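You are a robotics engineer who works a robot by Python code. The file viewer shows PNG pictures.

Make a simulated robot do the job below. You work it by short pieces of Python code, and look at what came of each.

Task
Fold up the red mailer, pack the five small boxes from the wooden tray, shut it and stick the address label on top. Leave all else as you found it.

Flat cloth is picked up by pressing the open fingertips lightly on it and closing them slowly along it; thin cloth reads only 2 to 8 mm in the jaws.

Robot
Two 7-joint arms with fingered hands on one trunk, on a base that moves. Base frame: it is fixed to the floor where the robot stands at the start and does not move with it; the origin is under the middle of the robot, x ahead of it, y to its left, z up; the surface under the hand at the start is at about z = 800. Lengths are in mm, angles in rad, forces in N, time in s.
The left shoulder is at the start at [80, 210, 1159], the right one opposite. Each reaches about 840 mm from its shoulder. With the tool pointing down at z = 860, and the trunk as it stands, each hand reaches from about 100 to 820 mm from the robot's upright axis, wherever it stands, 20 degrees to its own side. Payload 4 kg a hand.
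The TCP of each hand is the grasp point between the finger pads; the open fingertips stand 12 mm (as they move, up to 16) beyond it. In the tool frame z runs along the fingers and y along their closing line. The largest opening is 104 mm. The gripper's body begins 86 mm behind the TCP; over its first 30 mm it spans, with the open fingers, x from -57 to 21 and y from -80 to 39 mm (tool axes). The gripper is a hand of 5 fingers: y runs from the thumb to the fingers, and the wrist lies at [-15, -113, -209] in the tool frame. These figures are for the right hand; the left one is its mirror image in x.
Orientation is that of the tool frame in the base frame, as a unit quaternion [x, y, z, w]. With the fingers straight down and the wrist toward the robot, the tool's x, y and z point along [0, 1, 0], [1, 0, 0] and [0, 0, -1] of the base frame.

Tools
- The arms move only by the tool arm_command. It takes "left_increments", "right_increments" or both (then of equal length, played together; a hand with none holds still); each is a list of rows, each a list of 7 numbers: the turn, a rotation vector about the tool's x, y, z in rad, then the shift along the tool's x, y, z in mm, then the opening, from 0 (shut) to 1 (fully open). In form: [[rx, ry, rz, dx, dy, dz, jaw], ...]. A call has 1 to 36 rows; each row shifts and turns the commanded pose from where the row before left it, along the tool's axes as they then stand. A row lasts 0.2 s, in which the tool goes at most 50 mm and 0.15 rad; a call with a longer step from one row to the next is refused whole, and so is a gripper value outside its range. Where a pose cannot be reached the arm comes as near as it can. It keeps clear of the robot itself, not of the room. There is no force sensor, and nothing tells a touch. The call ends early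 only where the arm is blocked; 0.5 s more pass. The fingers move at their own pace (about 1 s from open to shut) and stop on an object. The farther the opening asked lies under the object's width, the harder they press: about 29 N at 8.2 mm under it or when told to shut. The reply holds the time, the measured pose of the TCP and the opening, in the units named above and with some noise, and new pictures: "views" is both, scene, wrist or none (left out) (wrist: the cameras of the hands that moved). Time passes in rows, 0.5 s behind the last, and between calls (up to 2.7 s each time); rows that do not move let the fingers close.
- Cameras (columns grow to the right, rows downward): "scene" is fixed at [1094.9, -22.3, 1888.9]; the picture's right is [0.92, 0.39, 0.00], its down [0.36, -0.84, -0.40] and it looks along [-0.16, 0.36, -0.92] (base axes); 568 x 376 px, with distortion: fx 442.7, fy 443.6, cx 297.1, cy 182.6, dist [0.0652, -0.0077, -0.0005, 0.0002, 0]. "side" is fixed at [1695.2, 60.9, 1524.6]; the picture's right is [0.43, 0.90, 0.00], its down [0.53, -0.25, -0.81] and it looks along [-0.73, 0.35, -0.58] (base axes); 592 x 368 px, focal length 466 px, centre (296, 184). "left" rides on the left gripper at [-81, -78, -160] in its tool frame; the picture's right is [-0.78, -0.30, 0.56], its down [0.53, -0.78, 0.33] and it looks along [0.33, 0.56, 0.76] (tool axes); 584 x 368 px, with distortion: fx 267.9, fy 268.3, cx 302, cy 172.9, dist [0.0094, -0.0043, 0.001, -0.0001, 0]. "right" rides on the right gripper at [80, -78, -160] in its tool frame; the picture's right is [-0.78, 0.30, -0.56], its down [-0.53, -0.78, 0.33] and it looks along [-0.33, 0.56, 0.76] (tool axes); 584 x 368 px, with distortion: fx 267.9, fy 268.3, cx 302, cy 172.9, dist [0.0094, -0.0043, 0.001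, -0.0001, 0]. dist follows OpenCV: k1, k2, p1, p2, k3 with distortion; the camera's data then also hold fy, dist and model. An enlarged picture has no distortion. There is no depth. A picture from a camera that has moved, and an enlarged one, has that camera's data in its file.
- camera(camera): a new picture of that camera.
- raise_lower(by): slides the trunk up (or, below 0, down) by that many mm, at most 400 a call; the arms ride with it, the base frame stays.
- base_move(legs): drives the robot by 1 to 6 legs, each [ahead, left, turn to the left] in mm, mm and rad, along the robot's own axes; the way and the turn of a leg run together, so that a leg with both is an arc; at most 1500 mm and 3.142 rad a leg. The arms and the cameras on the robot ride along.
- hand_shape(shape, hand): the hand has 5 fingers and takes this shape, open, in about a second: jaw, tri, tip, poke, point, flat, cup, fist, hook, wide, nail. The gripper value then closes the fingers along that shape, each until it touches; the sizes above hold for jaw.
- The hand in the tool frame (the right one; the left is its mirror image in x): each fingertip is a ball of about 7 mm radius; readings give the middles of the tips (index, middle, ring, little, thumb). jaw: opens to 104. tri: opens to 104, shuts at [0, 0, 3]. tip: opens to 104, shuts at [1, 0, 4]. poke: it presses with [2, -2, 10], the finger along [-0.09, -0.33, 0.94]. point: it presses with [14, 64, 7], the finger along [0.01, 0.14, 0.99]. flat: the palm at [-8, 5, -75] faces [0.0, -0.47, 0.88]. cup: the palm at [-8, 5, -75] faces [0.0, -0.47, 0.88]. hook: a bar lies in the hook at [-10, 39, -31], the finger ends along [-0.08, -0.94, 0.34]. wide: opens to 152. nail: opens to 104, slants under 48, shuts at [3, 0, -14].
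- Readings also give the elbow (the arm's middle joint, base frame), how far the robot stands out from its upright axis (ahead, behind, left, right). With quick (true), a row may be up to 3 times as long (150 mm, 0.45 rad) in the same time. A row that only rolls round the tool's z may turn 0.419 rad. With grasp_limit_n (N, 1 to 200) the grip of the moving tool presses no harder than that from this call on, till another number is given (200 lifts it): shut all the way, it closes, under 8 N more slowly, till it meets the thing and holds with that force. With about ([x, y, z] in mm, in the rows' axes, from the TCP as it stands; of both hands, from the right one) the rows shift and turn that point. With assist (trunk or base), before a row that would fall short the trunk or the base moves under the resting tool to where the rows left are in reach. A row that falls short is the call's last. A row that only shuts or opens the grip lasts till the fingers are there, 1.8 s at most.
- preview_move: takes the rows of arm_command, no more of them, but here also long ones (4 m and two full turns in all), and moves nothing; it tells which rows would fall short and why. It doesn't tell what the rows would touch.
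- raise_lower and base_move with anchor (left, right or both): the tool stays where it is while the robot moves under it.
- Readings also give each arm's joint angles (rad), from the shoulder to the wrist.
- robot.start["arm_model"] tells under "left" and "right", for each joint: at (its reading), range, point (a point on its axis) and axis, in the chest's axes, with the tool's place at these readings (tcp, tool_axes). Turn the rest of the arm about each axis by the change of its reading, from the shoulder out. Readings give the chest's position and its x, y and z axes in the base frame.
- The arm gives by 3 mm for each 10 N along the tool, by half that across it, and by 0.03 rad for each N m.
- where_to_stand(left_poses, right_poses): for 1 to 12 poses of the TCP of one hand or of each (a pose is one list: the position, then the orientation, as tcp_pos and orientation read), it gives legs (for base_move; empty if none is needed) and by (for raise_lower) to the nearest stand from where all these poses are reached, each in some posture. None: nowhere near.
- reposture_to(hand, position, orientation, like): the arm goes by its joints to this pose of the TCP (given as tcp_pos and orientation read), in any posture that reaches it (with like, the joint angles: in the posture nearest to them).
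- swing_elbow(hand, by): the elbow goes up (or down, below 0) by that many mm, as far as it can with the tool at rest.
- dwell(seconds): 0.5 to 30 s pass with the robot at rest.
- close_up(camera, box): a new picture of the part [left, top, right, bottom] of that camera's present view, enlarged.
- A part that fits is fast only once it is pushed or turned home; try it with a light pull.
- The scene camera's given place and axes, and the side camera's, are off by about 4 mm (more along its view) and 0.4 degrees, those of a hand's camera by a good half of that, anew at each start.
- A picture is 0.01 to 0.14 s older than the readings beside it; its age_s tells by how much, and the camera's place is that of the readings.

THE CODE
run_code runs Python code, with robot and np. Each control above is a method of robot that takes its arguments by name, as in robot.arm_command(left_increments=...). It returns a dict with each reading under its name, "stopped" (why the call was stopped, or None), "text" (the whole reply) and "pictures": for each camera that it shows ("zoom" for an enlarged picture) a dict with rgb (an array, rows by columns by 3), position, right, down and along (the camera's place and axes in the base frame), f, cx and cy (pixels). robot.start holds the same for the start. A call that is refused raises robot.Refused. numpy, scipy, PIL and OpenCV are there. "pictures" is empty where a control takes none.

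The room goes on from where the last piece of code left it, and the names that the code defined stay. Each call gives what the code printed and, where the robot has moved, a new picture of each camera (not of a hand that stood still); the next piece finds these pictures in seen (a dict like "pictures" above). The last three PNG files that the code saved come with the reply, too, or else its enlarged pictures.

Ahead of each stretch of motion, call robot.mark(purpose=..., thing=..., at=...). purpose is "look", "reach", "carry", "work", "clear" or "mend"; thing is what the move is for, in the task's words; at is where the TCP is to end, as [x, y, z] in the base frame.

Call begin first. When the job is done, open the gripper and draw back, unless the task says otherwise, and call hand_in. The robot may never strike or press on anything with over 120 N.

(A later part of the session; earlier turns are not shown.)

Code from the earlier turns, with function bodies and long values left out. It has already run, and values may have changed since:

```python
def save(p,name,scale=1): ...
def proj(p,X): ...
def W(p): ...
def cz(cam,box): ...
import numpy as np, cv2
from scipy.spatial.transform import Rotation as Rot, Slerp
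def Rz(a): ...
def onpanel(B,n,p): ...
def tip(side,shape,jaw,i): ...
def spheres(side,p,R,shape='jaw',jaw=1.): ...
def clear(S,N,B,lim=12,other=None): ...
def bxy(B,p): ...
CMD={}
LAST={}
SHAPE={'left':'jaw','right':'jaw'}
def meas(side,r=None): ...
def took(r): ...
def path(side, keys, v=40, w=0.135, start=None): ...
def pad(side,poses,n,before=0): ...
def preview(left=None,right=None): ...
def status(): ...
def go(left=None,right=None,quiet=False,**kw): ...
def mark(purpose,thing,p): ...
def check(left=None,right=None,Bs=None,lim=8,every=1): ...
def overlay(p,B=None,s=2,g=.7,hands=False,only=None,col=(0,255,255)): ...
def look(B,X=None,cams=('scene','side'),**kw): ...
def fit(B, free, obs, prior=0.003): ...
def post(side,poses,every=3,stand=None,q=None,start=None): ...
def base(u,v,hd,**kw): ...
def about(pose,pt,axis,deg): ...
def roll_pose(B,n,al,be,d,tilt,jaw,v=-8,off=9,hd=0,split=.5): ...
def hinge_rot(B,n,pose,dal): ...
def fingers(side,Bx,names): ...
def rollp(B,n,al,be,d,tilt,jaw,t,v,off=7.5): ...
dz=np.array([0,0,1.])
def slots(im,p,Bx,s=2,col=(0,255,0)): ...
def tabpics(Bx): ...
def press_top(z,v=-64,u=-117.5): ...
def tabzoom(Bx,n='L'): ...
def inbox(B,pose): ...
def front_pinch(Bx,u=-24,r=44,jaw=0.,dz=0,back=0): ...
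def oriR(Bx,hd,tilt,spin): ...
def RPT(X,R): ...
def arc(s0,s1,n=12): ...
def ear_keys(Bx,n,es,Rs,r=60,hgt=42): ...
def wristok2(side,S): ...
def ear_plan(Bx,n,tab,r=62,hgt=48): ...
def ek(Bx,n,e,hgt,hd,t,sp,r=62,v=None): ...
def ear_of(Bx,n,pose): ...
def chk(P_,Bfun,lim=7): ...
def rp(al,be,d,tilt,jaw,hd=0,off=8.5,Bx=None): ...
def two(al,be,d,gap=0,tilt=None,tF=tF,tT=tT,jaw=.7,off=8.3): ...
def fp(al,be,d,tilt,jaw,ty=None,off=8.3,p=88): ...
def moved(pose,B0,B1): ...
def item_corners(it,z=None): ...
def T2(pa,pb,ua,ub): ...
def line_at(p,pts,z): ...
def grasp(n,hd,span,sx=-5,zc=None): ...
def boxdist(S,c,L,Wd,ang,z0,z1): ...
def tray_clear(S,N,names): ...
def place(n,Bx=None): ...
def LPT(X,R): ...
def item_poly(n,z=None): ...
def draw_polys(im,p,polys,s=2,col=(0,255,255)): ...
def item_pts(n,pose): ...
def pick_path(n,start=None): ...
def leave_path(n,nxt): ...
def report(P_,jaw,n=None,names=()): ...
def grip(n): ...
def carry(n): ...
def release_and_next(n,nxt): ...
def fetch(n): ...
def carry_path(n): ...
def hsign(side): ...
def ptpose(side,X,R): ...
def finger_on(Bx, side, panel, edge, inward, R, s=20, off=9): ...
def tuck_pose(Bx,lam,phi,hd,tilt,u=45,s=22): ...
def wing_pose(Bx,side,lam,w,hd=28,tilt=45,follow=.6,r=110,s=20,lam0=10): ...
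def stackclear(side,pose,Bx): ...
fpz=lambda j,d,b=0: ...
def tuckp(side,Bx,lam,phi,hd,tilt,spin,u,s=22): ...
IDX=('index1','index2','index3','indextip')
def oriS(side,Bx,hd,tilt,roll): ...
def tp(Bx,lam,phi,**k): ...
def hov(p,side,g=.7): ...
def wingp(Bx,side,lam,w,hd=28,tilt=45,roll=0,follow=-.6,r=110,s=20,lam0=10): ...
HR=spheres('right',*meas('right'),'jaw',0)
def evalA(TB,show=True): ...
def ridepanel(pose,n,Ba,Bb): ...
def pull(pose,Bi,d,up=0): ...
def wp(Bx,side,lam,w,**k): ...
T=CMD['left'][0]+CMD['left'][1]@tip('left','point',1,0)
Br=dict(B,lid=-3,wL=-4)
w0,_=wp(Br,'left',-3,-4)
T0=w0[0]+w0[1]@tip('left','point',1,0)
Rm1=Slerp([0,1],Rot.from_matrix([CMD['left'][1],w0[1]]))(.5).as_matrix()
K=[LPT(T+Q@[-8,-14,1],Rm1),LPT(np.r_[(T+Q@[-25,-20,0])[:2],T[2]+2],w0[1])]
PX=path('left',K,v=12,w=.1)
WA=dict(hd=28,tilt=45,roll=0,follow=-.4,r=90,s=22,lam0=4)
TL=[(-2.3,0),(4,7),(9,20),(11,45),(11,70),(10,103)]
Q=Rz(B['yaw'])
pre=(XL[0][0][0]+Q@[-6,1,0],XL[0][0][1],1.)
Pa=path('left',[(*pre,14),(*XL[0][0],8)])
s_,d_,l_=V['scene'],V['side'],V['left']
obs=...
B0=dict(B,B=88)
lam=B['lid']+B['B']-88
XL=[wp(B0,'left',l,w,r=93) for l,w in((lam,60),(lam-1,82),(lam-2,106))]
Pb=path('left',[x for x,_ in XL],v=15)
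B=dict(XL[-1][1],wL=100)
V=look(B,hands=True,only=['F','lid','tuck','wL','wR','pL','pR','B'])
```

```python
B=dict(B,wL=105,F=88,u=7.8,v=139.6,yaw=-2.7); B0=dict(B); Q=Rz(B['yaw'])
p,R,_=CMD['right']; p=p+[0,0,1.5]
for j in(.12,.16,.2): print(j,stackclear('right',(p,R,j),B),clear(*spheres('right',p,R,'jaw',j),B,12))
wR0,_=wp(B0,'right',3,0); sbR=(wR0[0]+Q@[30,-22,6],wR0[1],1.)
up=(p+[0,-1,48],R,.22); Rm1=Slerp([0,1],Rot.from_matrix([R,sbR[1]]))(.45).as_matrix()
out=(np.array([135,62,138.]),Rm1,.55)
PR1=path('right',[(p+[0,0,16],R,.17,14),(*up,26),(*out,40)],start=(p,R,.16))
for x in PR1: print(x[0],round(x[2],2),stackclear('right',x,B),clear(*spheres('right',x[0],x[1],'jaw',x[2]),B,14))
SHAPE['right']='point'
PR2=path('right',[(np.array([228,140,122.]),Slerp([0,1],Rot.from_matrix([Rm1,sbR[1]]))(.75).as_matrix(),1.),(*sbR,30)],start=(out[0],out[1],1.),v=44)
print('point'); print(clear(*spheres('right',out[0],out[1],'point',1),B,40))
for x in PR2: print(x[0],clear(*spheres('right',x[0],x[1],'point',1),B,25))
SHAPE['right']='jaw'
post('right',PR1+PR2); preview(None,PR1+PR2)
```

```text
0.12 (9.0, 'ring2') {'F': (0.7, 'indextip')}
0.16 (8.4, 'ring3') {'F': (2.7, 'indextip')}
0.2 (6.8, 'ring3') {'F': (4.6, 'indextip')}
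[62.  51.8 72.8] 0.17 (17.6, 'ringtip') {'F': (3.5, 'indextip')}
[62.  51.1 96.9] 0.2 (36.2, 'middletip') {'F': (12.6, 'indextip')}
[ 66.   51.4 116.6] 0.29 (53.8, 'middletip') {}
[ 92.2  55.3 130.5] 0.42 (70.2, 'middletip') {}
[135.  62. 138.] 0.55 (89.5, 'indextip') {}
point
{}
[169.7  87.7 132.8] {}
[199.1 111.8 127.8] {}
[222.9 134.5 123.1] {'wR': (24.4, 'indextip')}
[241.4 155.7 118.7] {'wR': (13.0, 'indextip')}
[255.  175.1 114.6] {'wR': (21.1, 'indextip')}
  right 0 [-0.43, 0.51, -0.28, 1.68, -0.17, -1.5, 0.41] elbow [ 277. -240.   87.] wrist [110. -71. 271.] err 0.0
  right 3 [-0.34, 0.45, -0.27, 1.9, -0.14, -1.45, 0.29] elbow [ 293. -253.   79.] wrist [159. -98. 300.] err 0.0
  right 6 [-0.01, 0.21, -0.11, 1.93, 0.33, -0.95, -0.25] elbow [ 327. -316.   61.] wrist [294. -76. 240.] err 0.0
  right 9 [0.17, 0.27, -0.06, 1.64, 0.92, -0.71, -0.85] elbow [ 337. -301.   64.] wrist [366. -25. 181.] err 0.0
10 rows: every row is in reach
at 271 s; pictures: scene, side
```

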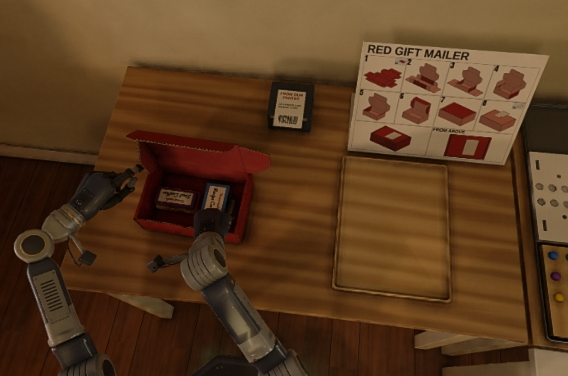

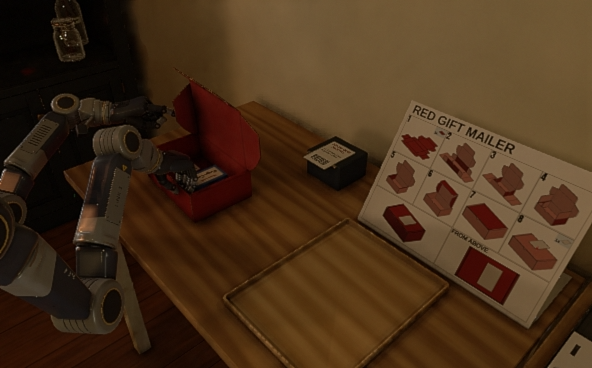

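```python
lam=6; xe,_=wp(B0,'left',lam,86,r=93); xe=(xe[0]+(CMD['left'][0]-wp(B0,'left',lam,106,r=93)[0][0]),CMD['left'][1],1.)
PLe=path('left',[xe],v=11)
p=p+[0,-1.5,0]
PR1=path('right',[(p+[0,0,16],R,.19,14),(p+[0,-1,50],R,.24,26),(*out,40)],start=(p,R,.19))
mark('clear','red mailer front wall',out[0])
go(PLe+[PLe[-1]],[CMD['right']]*(len(PLe)-1)+[(p,R,.19),(p,R,.19)],quiet=True); go(None,PR1,quiet=True)
mark('reach','red mailer right wing',sbR[0])
took(robot.hand_shape(shape='point',hand='right')); SHAPE['right']='point'; CMD['right']=(CMD['right'][0],CMD['right'][1],1.); status()
B=dict(B0,wL=86,F=85.5,B=86,lid=8)
V=look(B,hands=True,only=['F','lid','tuck','wL','wR','pL','pR','B'])
V['right']=cz('right',[0,0,583,367]); save(overlay(V['right'],B,g=.6,hands=True,only=['lid','tuck','wL','wR']),'c.png')
fingers('left',B,['wL']); print(LAST['right_fingertips'])
```

```text
left at [-151.   142.2  107.4] off [ 1.6 -0.9  0.1] rot 0.005 w 96.0 q [0.5, 0.36, 0.06, 1.51, 1.25, -1.18, -1.17] elbow [-132.1 -282.7   69.1]
right at [137.4  63.5 140.4] off [2.4 1.5 2.4] rot 0.004 w 0.0 q [-0.23, 0.32, -0.22, 2.02, -0.04, -1.28, 0.13] elbow [ 318.1 -289.2   68.3]
clock 275.8 stand [ 114.2 -438.6   90.1    0.2]
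tips [[-13.2, 63.5, -0.4], [9.4, -7.2, -57.2], [24.4, -9.9, -62.7], [37.0, -9.8, -67.1], [-18.4, 30.6, -27.0]] w 96.0
wL [[-167.8, 236.1, -8.0], [-241.2, 231.8, -65.6], [-240.2, 233.6, -81.7], [-237.5, 236.4, -94.5], [-208.5, 234.9, -20.5]]
[[14.5, 64.7, -0.2], [-9.9, -7.3, -54.6], [-25.1, -10.1, -59.8], [-36.5, -9.9, -62.2], [18.4, 33.9, -26.8]]
at 276 s; pictures: scene, right, left, side, a.png, b.png, c.png
```

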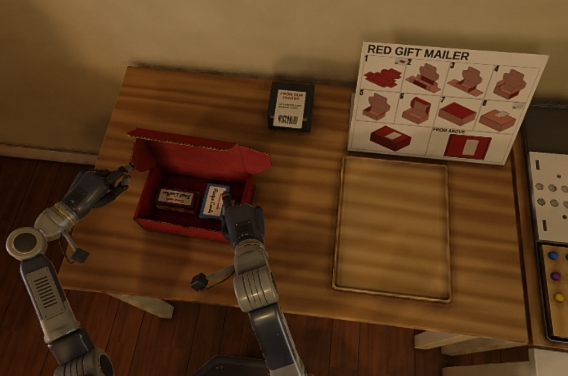

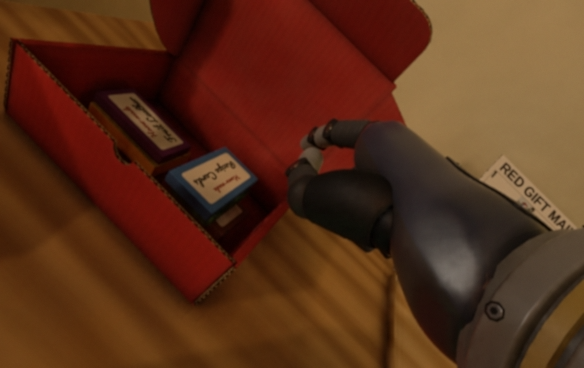

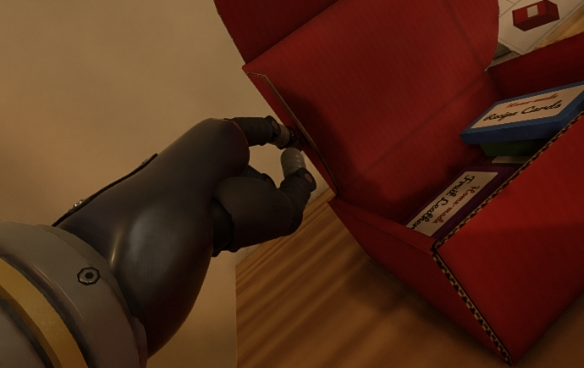

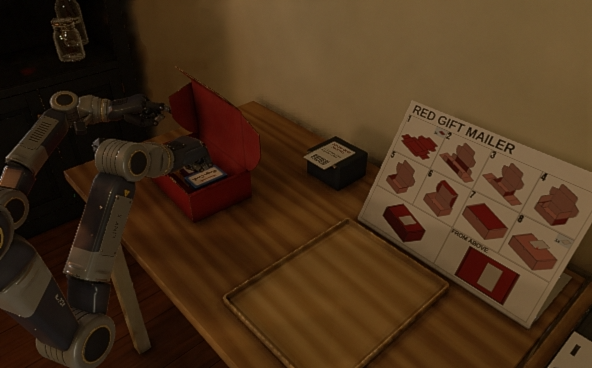

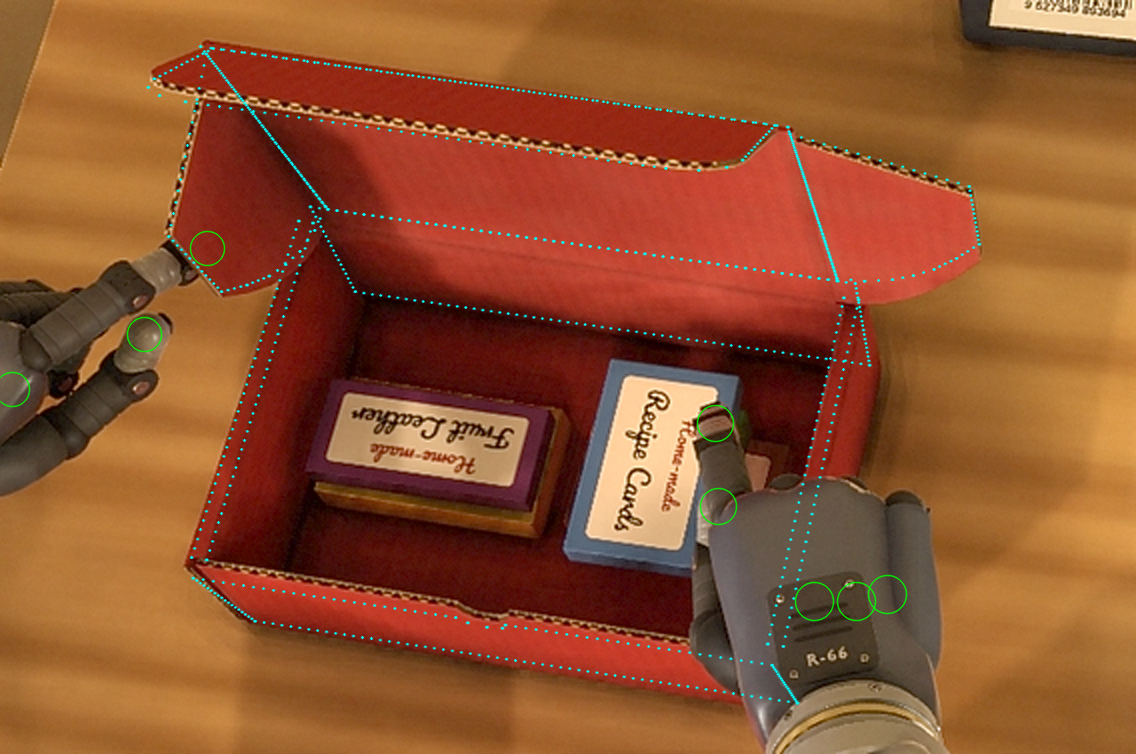

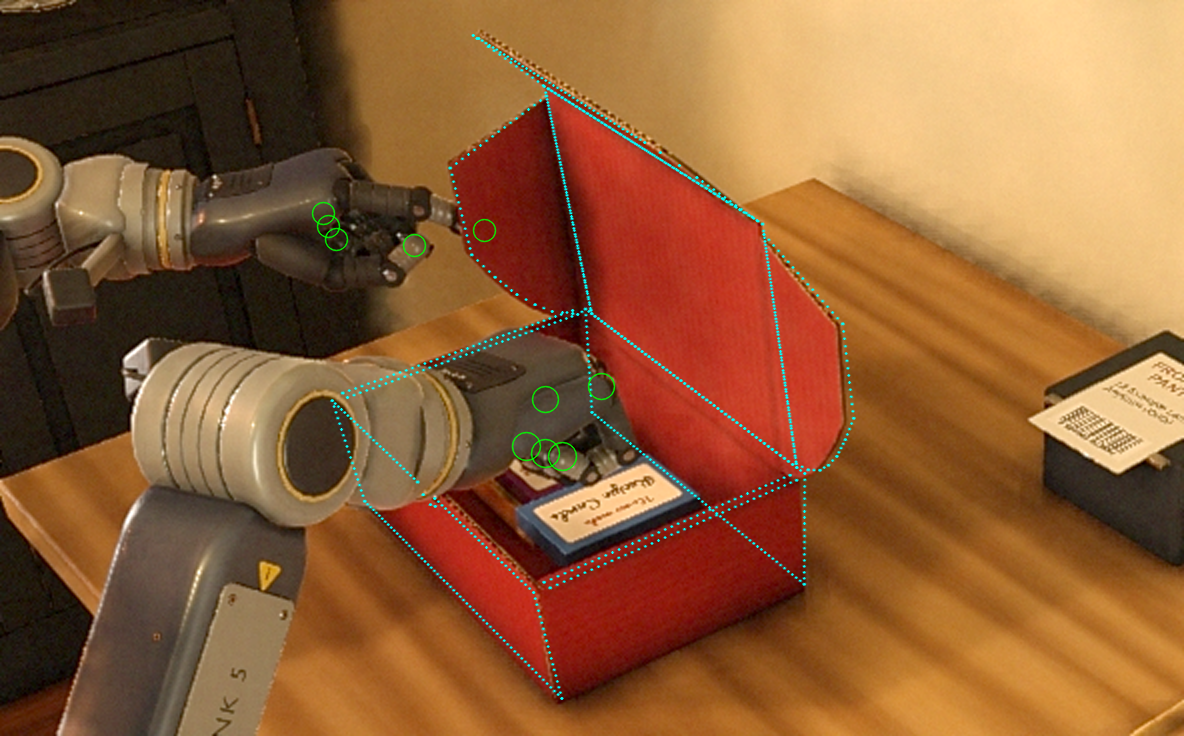

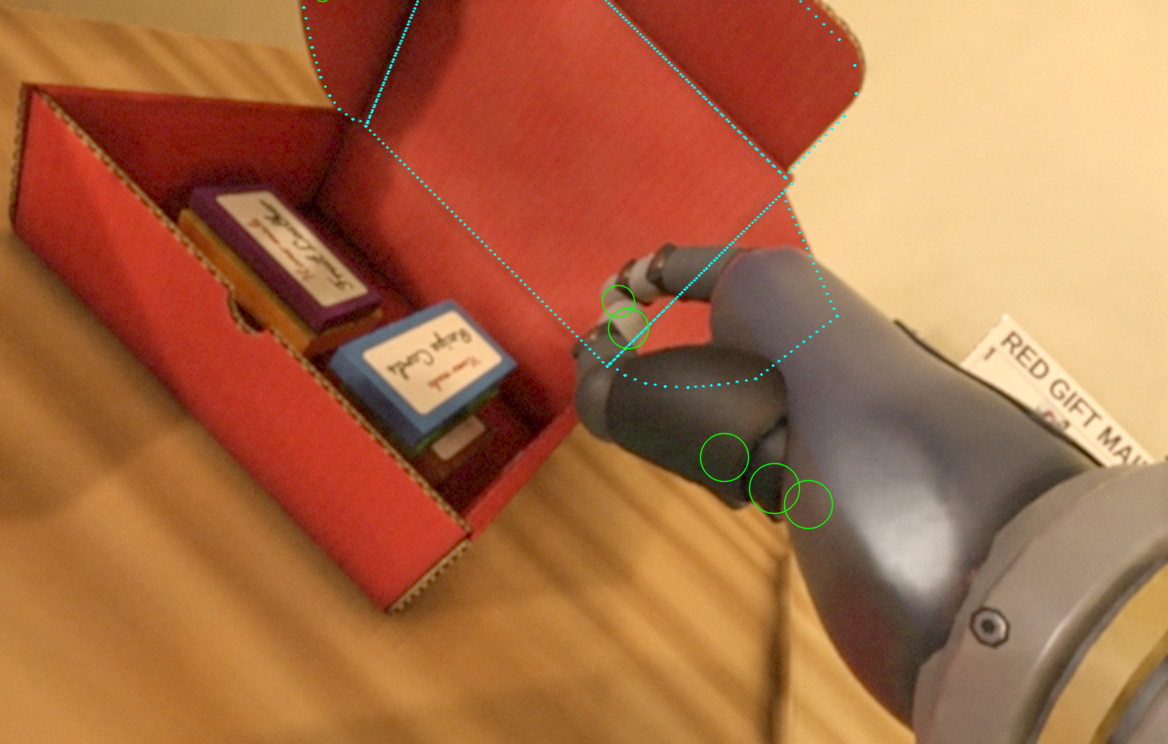

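```python
s_,d_,r_=V['scene'],V['side'],V['right']
obs=[(s_,'wL',(-182,287),(170,236)),(s_,'wL',(-182,228),(222,295)),(s_,'wR',(182,287),(971,191)),(s_,'wR',(182,228),(980,253)),(s_,'lid',(114.5,317.3),(788,128)),(s_,'lid',(-114.5,317.3),(205,44)),(s_,'F',(-122.3,-158),(200,562)),(s_,'F',(0,-147.5),(481,617)),(s_,'B',(122.3,158.3),(861,305)),
     (d_,'base',(125.3,-83),(562,700)),(d_,'base',(125.3,83),(804,588)),(d_,'wR',(182,287),(837,322)),(d_,'wL',(-182,287),(450,162)),(d_,'lid',(114.5,317.3),(760,222)),
     (r_,'F',(-122.3,-158),(36,90)),(r_,'F',(122.3,-158),(466,530)),(r_,'base',(125.3,-83),(391,612)),(r_,'lid',(114.5,317.3),(793,178)),(r_,'lid',(-114.5,158.3),(362,119))]
B=fit(dict(B),['u','v','yaw','lid','B','wL','wR','F'],obs); fingers('left',B,['wL'])
for ph in(36,39,42):
    Bi=dict(B,tuck=ph); print(ph,[((proj(p_,W(onpanel(Bi,'tuck',(u_,388,0))))[0]+.5)*2-.5).round().tolist() for p_,u_ in((s_,-20),(s_,40))])
save(overlay(s_,B,only=['lid','tuck','wL','wR','B','F','pL','pR']),'a.png'); save(overlay(r_,B,g=.6,only=['lid','tuck','wL','wR','B','F','pL','pR','sR']),'b.png')
```

```text
{'u': 7.1, 'v': 140.8, 'yaw': -3.5, 'lid': -0.8, 'B': 92.2, 'wL': 88.2, 'wR': -0.6, 'F': 87.9} res mm [1.3 0.4 1.  1.  0.9 1.5 3.1 1.3 4.3 1.9 3.1 1.5 0.8 1.  3.3 2.1 0.9 2.7 4.7]
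tips [[-13.2, 63.5, -0.4], [9.4, -7.2, -57.2], [24.4, -9.9, -62.7], [37.0, -9.8, -67.1], [-18.4, 30.6, -27.0]] w 96.0
wL [[-165.5, 233.4, -9.8], [-237.3, 226.1, -69.2], [-235.9, 227.9, -85.3], [-233.0, 230.9, -97.9], [-205.8, 230.5, -23.3]]
36 [[369.0, 103.0], [533.0, 128.0]]
39 [[368.0, 113.0], [533.0, 138.0]]
42 [[368.0, 124.0], [532.0, 149.0]]
at 276 s; pictures: a.png, b.png
```

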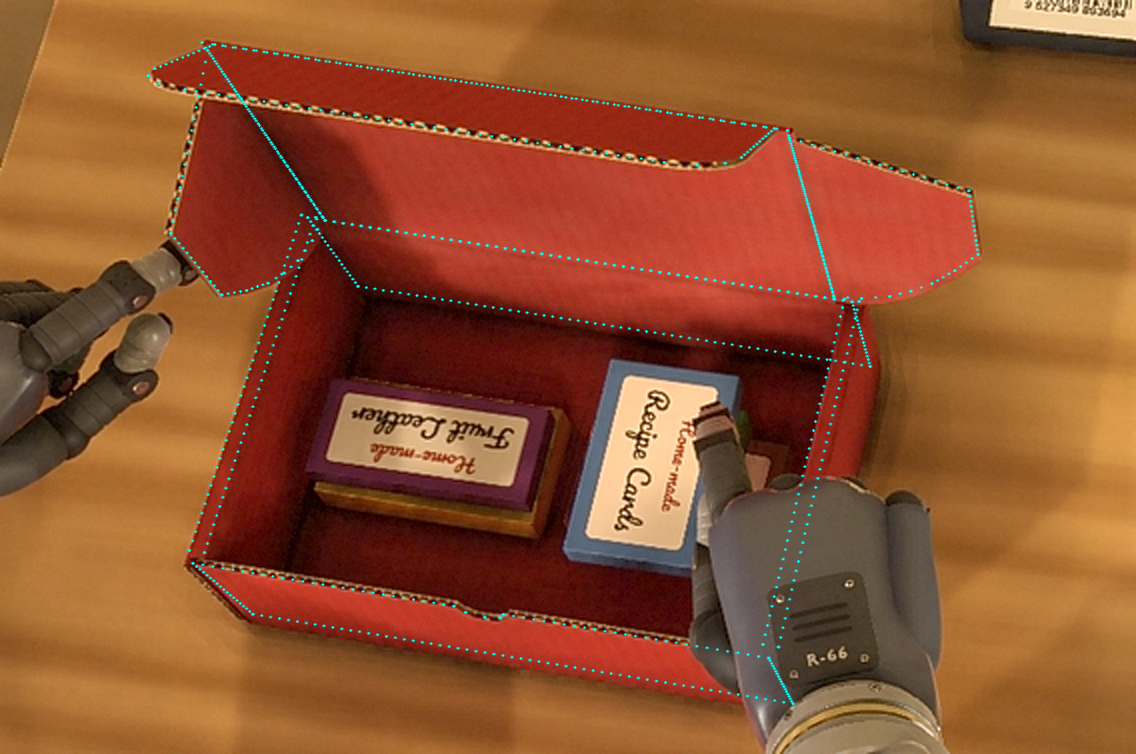

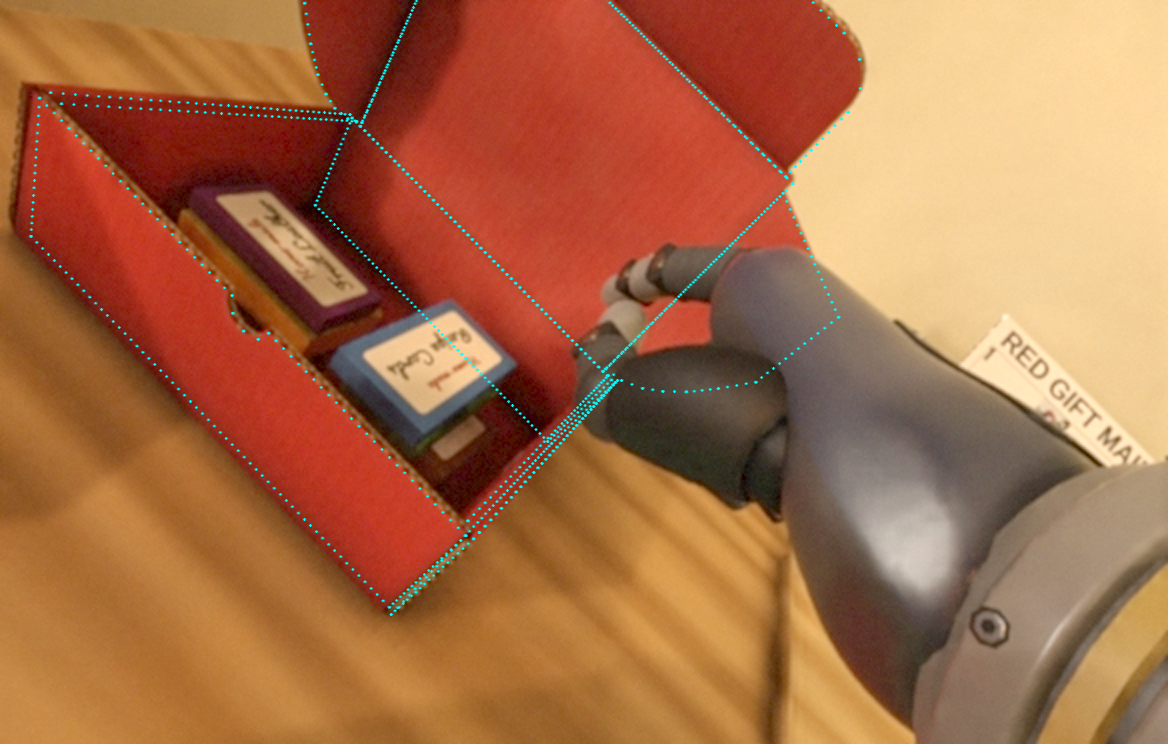

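```python
B=dict(B,u=7.5,v=140.5,yaw=-3.3,B=91,lid=0.6,F=89,wR=0,wL=88); B0=dict(B); Q=Rz(B['yaw'])
WA['lam0']=0; kr=dict(r=100,s=23)
XR=[wp(B0,'right',l,w,**kr) for l,w in((0.6,0),(3,8),(4.5,21),(5,45))]
x0=XR[0][0]; Rm1=CMD['right'][1]
K=[(np.array([232,128,126.]),Slerp([0,1],Rot.from_matrix([Rm1,x0[1]]))(.7).as_matrix(),1.),(x0[0]+Q@[26,-20,2],x0[1],1.,36),(x0[0]+Q@[8,0,0],x0[1],1.,18),(*x0,8)]
Pa=path('right',K,v=44); check(None,Pa,B0,lim=16)
Pb=path('right',[(*XR[1][0],9),(*XR[2][0],12),(*XR[3][0],14)],start=x0)
for x,Bi in XR:
    S,N=spheres('right',x[0],x[1],'point',1); keep=[i for i,n in enumerate(N) if n not in IDX]; print(x[0],clear(S[keep],[N[i] for i in keep],Bi,22))
xl=ridepanel(CMD['left'],'wL',B0,dict(B0,lid=4,wL=99)); Tl=xl[0]+xl[1]@tip('left','point',1,0); xl=LPT(Tl,CMD['left'][1])
PLb=path('left',[xl],v=4); print(len(Pa),len(Pb),len(PLb),xl[0]-CMD['left'][0])
preview(pad('left',PLb,len(Pa)+len(Pb),len(Pa)),Pa+Pb)
mark('reach','red mailer right wing',x0[0]); go(None,Pa,quiet=True)
mark('work','red mailer right wing',Pb[-1][0]); go(PLb,Pb)
B=dict(B0,lid=4.5,wL=99,wR=42)
V=look(B,hands=True,only=['F','lid','tuck','wL','wR','pL','pR','B'])
V['right']=cz('right',[0,0,583,367]); save(overlay(V['right'],B,g=.6,hands=True,only=['lid','tuck','wL','wR']),'c.png')
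fingers('left',B,['wL']); fingers('right',B,['wR'])
```

```text
4 right [245.2 182.9 119. ] {'wR': (14.1, 'indextip')}
5 right [232.9 191.6 118.2] {'wR': (5.9, 'index2')}
6 right [225.6 192.  118.2] {'wR': (-0.1, 'index2')}
[225.6 192.  118.2] {'wR': (16.8, 'thumbtip')}
[224.  177.6 117.9] {'wR': (17.4, 'thumbtip')}
[219.1 160.1 116.3] {'wR': (17.7, 'thumbtip')}
[202.4 136.6 113.7] {'wR': (17.8, 'thumbtip')}
7 6 3 [ 9.5 -6.3 -3.4]
13 rows: every row is in reach
left at [-140.3  136.9  104. ] off [2.9 0.1 0. ] rot 0.004 w 0.0 q [0.49, 0.33, 0.05, 1.54, 1.25, -1.16, -1.17] elbow [-125.8 -293.2   68. ]
right at [205.6 134.6 117.1] off [ 3.2 -2.   3.4] rot 0.01 w 96.0 q [0.03, 0.15, -0.09, 1.8, 0.64, -0.66, -0.56] elbow [ 334.5 -334.6   57.5]
clock 279.4 stand [ 114.2 -438.6   90.1   -1.2]
tips [[-14.3, 63.2, -0.3], [9.4, -7.2, -57.2], [24.4, -9.9, -62.7], [37.0, -9.8, -67.1], [-18.4, 30.6, -27.0]] w 0.0
wL [[-165.5, 233.6, -7.8], [-224.3, 231.5, -80.6], [-219.9, 233.2, -96.0], [-214.5, 236.0, -107.9], [-201.9, 233.7, -29.5]]
tips [[14.0, 61.7, -0.2], [-8.9, -7.2, -58.1], [-24.8, -10.2, -64.0], [-36.4, -9.7, -67.3], [18.6, 30.4, -26.7]] w 96.0
wR [[174.9, 243.6, -9.6], [267.2, 243.9, 0.0], [278.4, 245.6, -12.9], [284.1, 247.7, -23.4], [211.8, 244.9, 8.9]]
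at 279 s; pictures: scene, right, left, side, a.png, b.png, c.png
```

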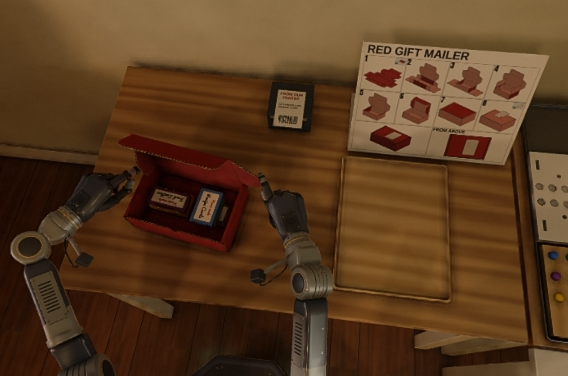

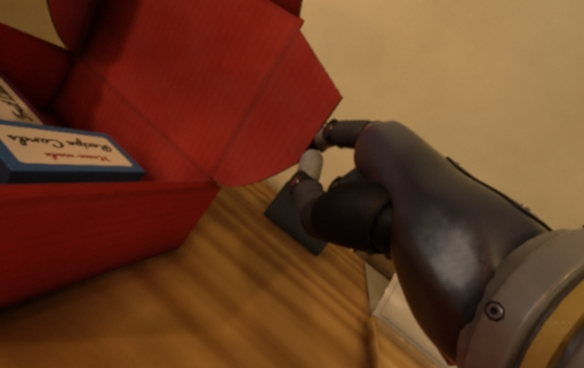

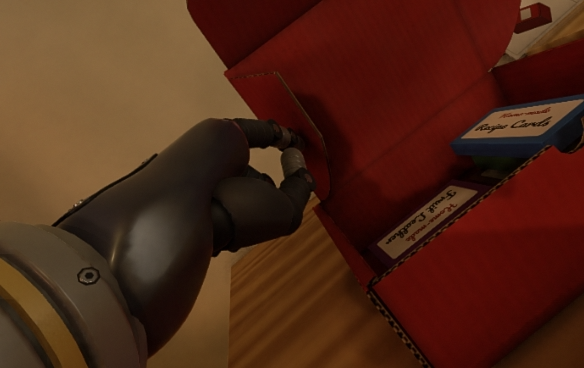

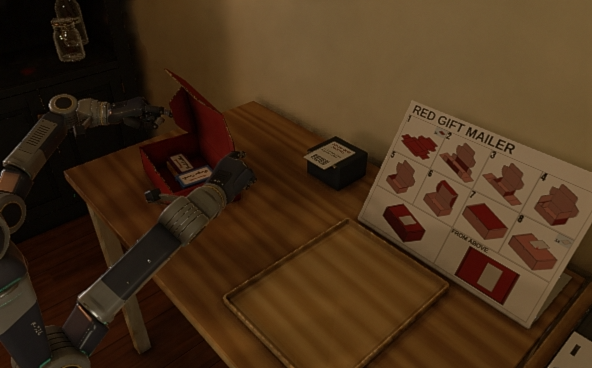

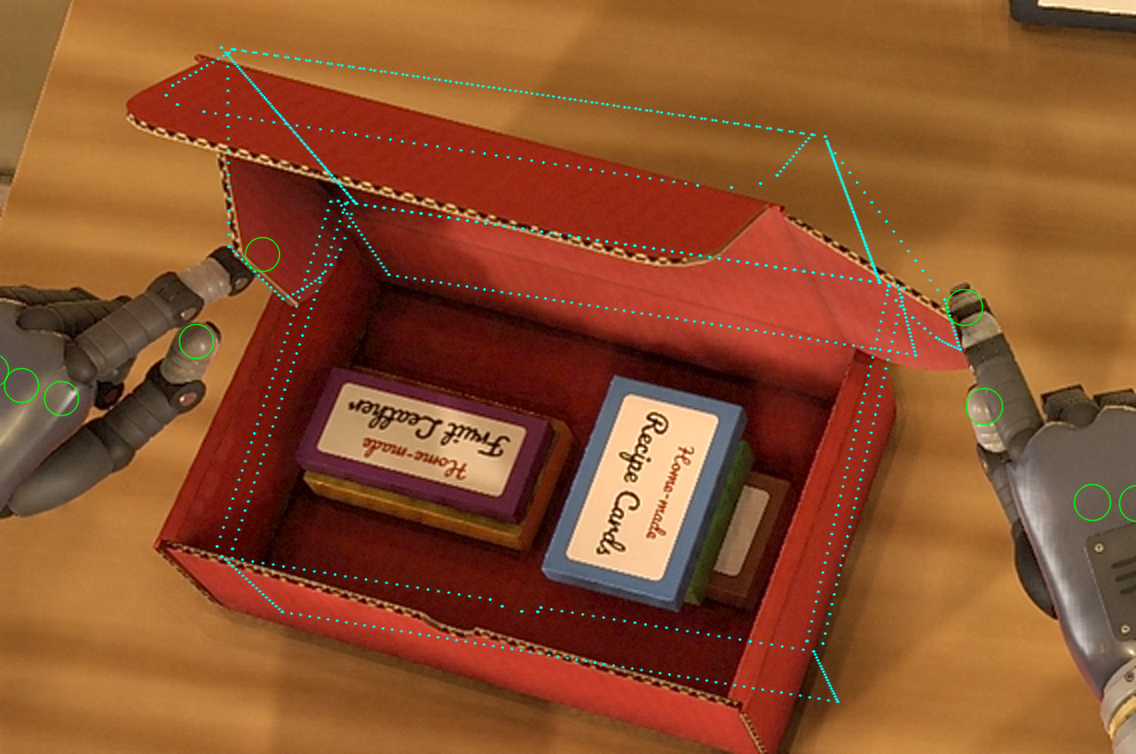

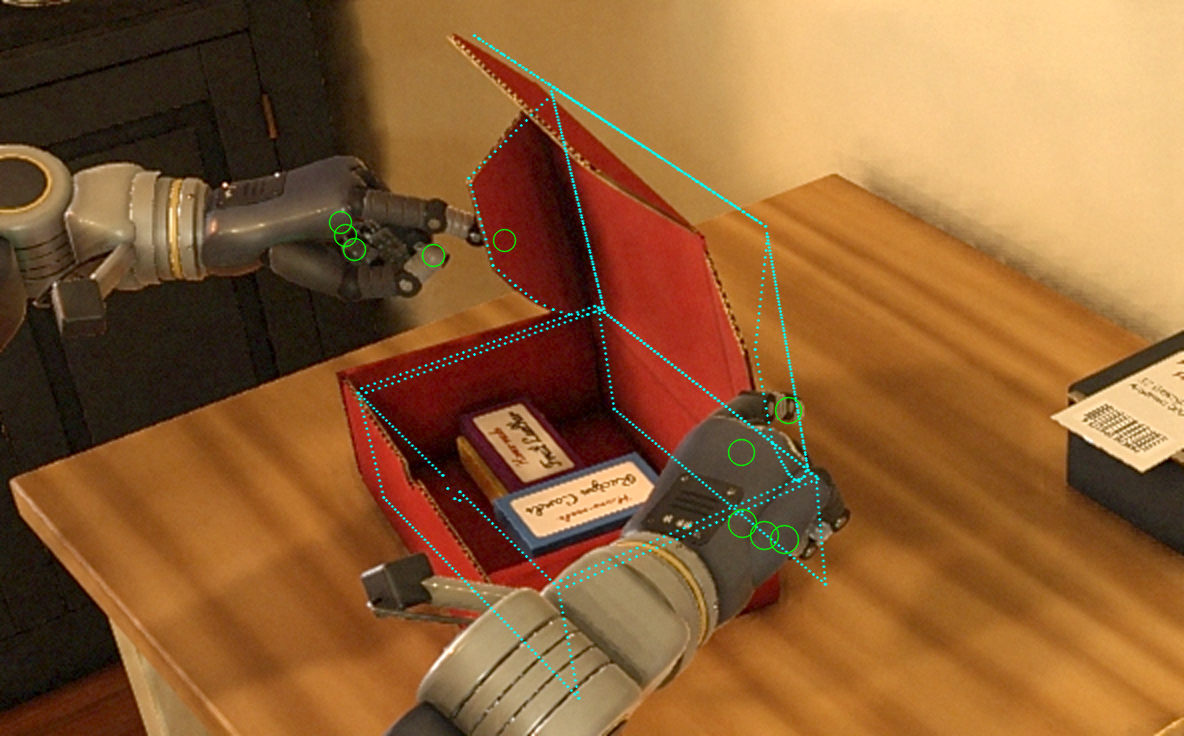

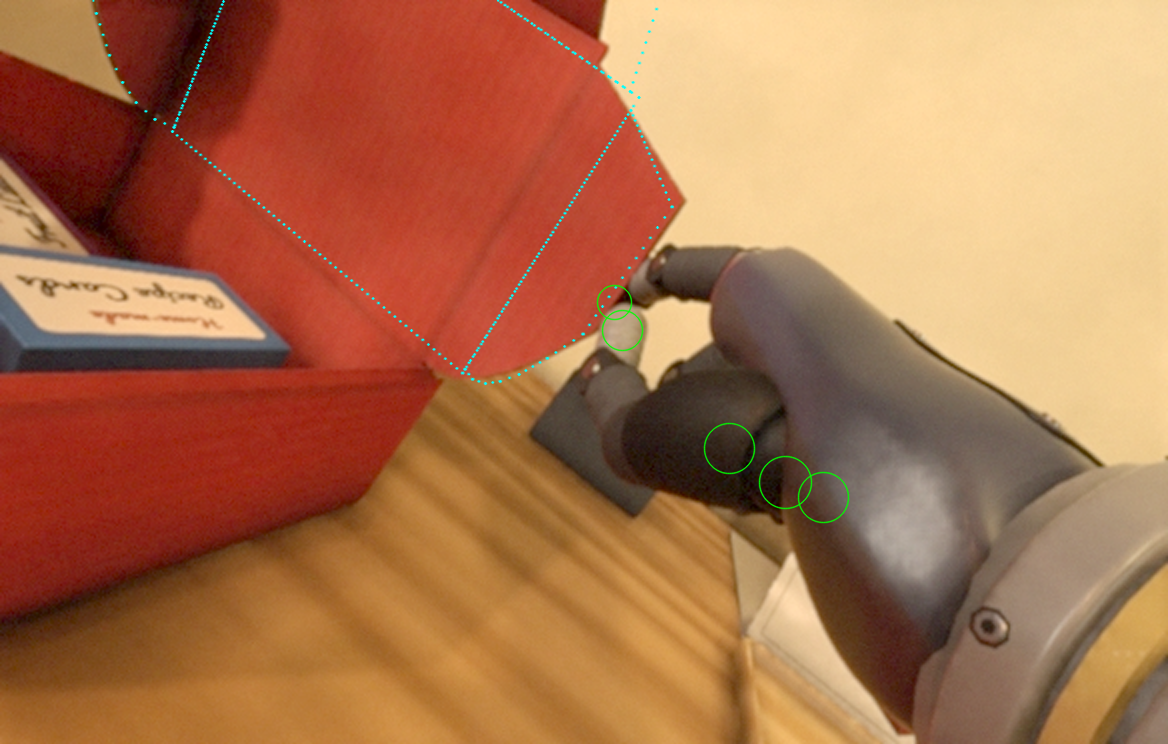

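```python
s_,d_,r_=V['scene'],V['side'],V['right']
obs=[(s_,'wL',(-182,287),(237,252)),(s_,'wL',(-182,228),(296,304)),(s_,'wR',(182,228),(969,367)),(s_,'lid',(114.5,317.3),(780,207)),(s_,'lid',(-114.5,317.3),(197,57)),(s_,'F',(-122.3,-158),(168,544)),(s_,'F',(0,-147.5),(446,630)),(s_,'F',(122.3,-158),(738,706)),
     (d_,'base',(125.3,83),(779,601)),(d_,'wL',(-182,287),(470,180)),(d_,'lid',(114.5,317.3),(701,236)),(d_,'F',(-122.3,-158),(340,374)),
     (r_,'wR',(182,287),(685,200)),(r_,'lid',(114.5,317.3),(606,47)),(r_,'base',(125.3,83),(362,497)),(r_,'sR',(202.5,83),(441,378))]
B=fit(dict(B,yaw=-10,u=-10,v=128,wR=15,wL=112),['u','v','yaw','lid','B','wL','wR','F'],obs); fingers('left',B,['wL']); fingers('right',B,['wR'])
B0=dict(B); Q=Rz(B['yaw'])
def rimpose(Bx,v=-42,hd=12,tilt=24,hgt=0):
    R=oriS('left',Bx,hd,tilt,0); return LPT(onpanel(Bx,'pL',(-205.7,v,-1.5))+dz*(7+hgt),R)
print(onpanel(B,'pL',(-205.7,-42,-1.5)))
xl=CMD['left']; Tl=xl[0]+xl[1]@tip('left','point',1,0)
def relw(w): x=ridepanel(xl,'wL',B0,dict(B0,wL=w)); return x[0]+x[1]@tip('left','point',1,0)
hv=rimpose(B,hgt=16); Rm1=Slerp([0,1],Rot.from_matrix([xl[1],hv[1]]))(.5).as_matrix()
K=[(*LPT(relw(85),xl[1]),24),(*LPT(relw(58)+Q@[-6,-18,-2],xl[1]),28),(*LPT(bxy(B,[-152,-26,132]),Rm1),30),(*hv,24)]
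PX=path('left',K); Bq=dict(B,wL=52); print(len(PX)); check(PX[2:],None,Bq,lim=16)
x=rimpose(B); print(clear(*spheres('left',x[0],x[1],'point',1),Bq,25)); post('left',PX); preview(PX)
```

```text
{'u': -9.5, 'v': 126.9, 'yaw': -9.9, 'lid': 1.5, 'B': 93.8, 'wL': 117.2, 'wR': 11.8, 'F': 89.8} res mm [1.  0.7 0.6 0.6 0.8 1.8 2.2 2.  2.  0.5 1.  1.3 0.6 1.4 3.1 1.6]
tips [[-14.3, 63.2, -0.3], [9.4, -7.2, -57.2], [24.4, -9.9, -62.7], [37.0, -9.8, -67.1], [-18.4, 30.6, -27.0]] w 0.0
wL [[-160.4, 233.0, -9.0], [-203.4, 231.4, -92.1], [-195.9, 233.2, -106.3], [-188.2, 236.2, -116.9], [-191.7, 233.2, -37.6]]
tips [[14.0, 61.7, -0.2], [-8.9, -7.2, -58.1], [-24.8, -10.2, -64.0], [-36.4, -9.7, -67.3], [18.6, 30.4, -26.7]] w 96.0
wR [[172.3, 240.0, -17.4], [253.1, 239.5, 28.4], [268.6, 241.0, 21.1], [278.0, 243.0, 13.7], [198.7, 241.1, 14.3]]
[-137.   106.5   80.2]
6
0 left [-197.7  118.5  100.3] {'wL': (6.2, 'indextip')}
3 left [-172.1   56.8   76. ] {'pL': (16.0, 'indextip')}
{'F': (8.2, 'thumb3'), 'eFL': (4.9, 'indextip'), 'sL': (0.6, 'indextip'), 'pL': (-0.0, 'indextip'), 'iL': (0.6, 'indextip')}
  left 0 [0.51, 0.38, 0.07, 1.47, 1.26, -1.2, -1.2] elbow [-139. -280.   72.] wrist [-295.  -45.  174.] err 0.0
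  left 3 [0.62, 0.31, 0.07, 1.66, 1.08, -1.35, -1.04] elbow [-136. -300.   67.] wrist [-309.  -96.  203.] err 0.0
  left 5 [0.56, 0.21, 0.01, 1.86, 0.82, -1.36, -0.83] elbow [-117. -325.   61.] wrist [-256. -113.  221.] err 0.0
6 rows: every row is in reach
at 279 s; pictures: scene, side
```

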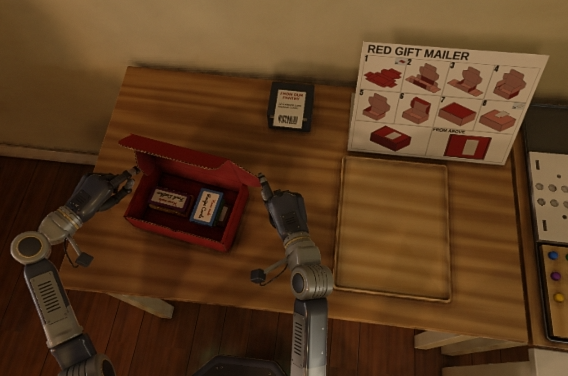

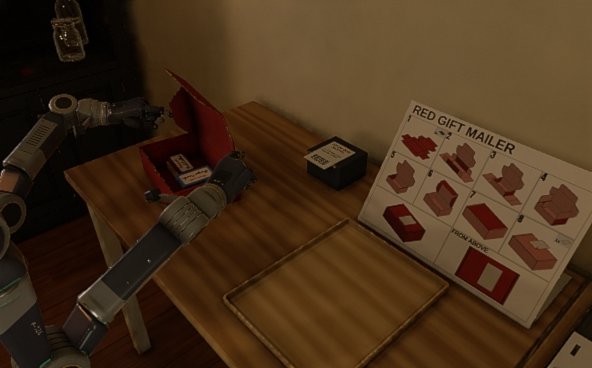

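```python
RP=dict(v=-38,hd=25,tilt=20)
x=rimpose(B,hgt=-7,**RP); print(clear(*spheres('left',x[0],x[1],'point',1),Bq,25))
S,N=spheres('left',x[0],x[1],'point',1); keep=[i for i,n in enumerate(N) if n not in IDX]; print(clear(S[keep],[N[i] for i in keep],Bq,25))
hv=rimpose(B,hgt=12,**RP); Rm1=Slerp([0,1],Rot.from_matrix([xl[1],hv[1]]))(.55).as_matrix()
K=[(*LPT(relw(88),xl[1]),24),(*LPT(relw(62)+Q@[-6,-20,-3],xl[1]),28),(*LPT(bxy(B,[-148,-30,128]),Rm1),30),(*hv,22)]
PX=path('left',K); check(PX[2:],None,Bq,lim=12)
mark('reach','red mailer left wall',hv[0]); go(PX)
B=dict(B,wL=53,wR=6)
V=look(B,hands=True,only=['F','lid','tuck','wL','wR','pL','pR','B'])
V['left']=cz('left',[0,0,583,367]); save(overlay(V['left'],B,g=.6,hands=True,only=['pL','F','wL']),'c.png')
fingers('left',B,['pL']); fingers('right',B,['wR'])
```

```text
{'F': (9.4, 'thumb3'), 'eFL': (-1.8, 'indextip'), 'sL': (-5.0, 'indextip'), 'pL': (-7.0, 'indextip'), 'iL': (-4.9, 'indextip')}
{'F': (9.4, 'thumb3'), 'eFL': (10.4, 'thumb3'), 'sL': (6.4, 'thumb3'), 'pL': (7.3, 'thumb3'), 'iL': (12.5, 'thumb3')}
0 left [-197.6  119.3   99.7] {'wL': (7.4, 'indextip')}
left at [-180.8   67.6   75.1] off [ 1.9 -0.9 -1.1] rot 0.006 w 96.3 q [0.62, 0.4, -0.01, 1.66, 0.92, -1.57, -0.98] elbow [-148.9 -281.1   70.2]
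right at [205.1 134.1 114.3] off [ 2.7 -2.5  0.6] rot 0.003 w 96.0 q [0.03, 0.16, -0.09, 1.8, 0.64, -0.66, -0.57] elbow [ 333.8 -334.3   58.8]
clock 281.7 stand [ 114.2 -438.6   90.1   -1.2]
tips [[-14.4, 61.8, 0.3], [9.4, -7.2, -57.2], [24.4, -9.9, -62.7], [37.0, -9.8, -67.1], [-18.4, 30.6, -27.0]] w 96.3
pL [[-206.8, -41.3, -17.5], [-149.2, -107.7, -47.6], [-133.8, -105.4, -51.7], [-121.8, -101.3, -55.9], [-194.0, -78.0, -32.4]]
tips [[12.5, 61.7, 0.3], [-8.9, -7.2, -58.1], [-24.8, -10.2, -64.0], [-36.4, -9.7, -67.3], [18.6, 30.4, -26.7]] w 96.0
wR [[173.9, 236.5, -11.7], [248.8, 237.1, 43.2], [264.9, 238.7, 37.4], [275.0, 240.8, 31.0], [196.1, 238.2, 23.7]]
at 282 s; pictures: scene, left, side, a.png, b.png, c.png
```

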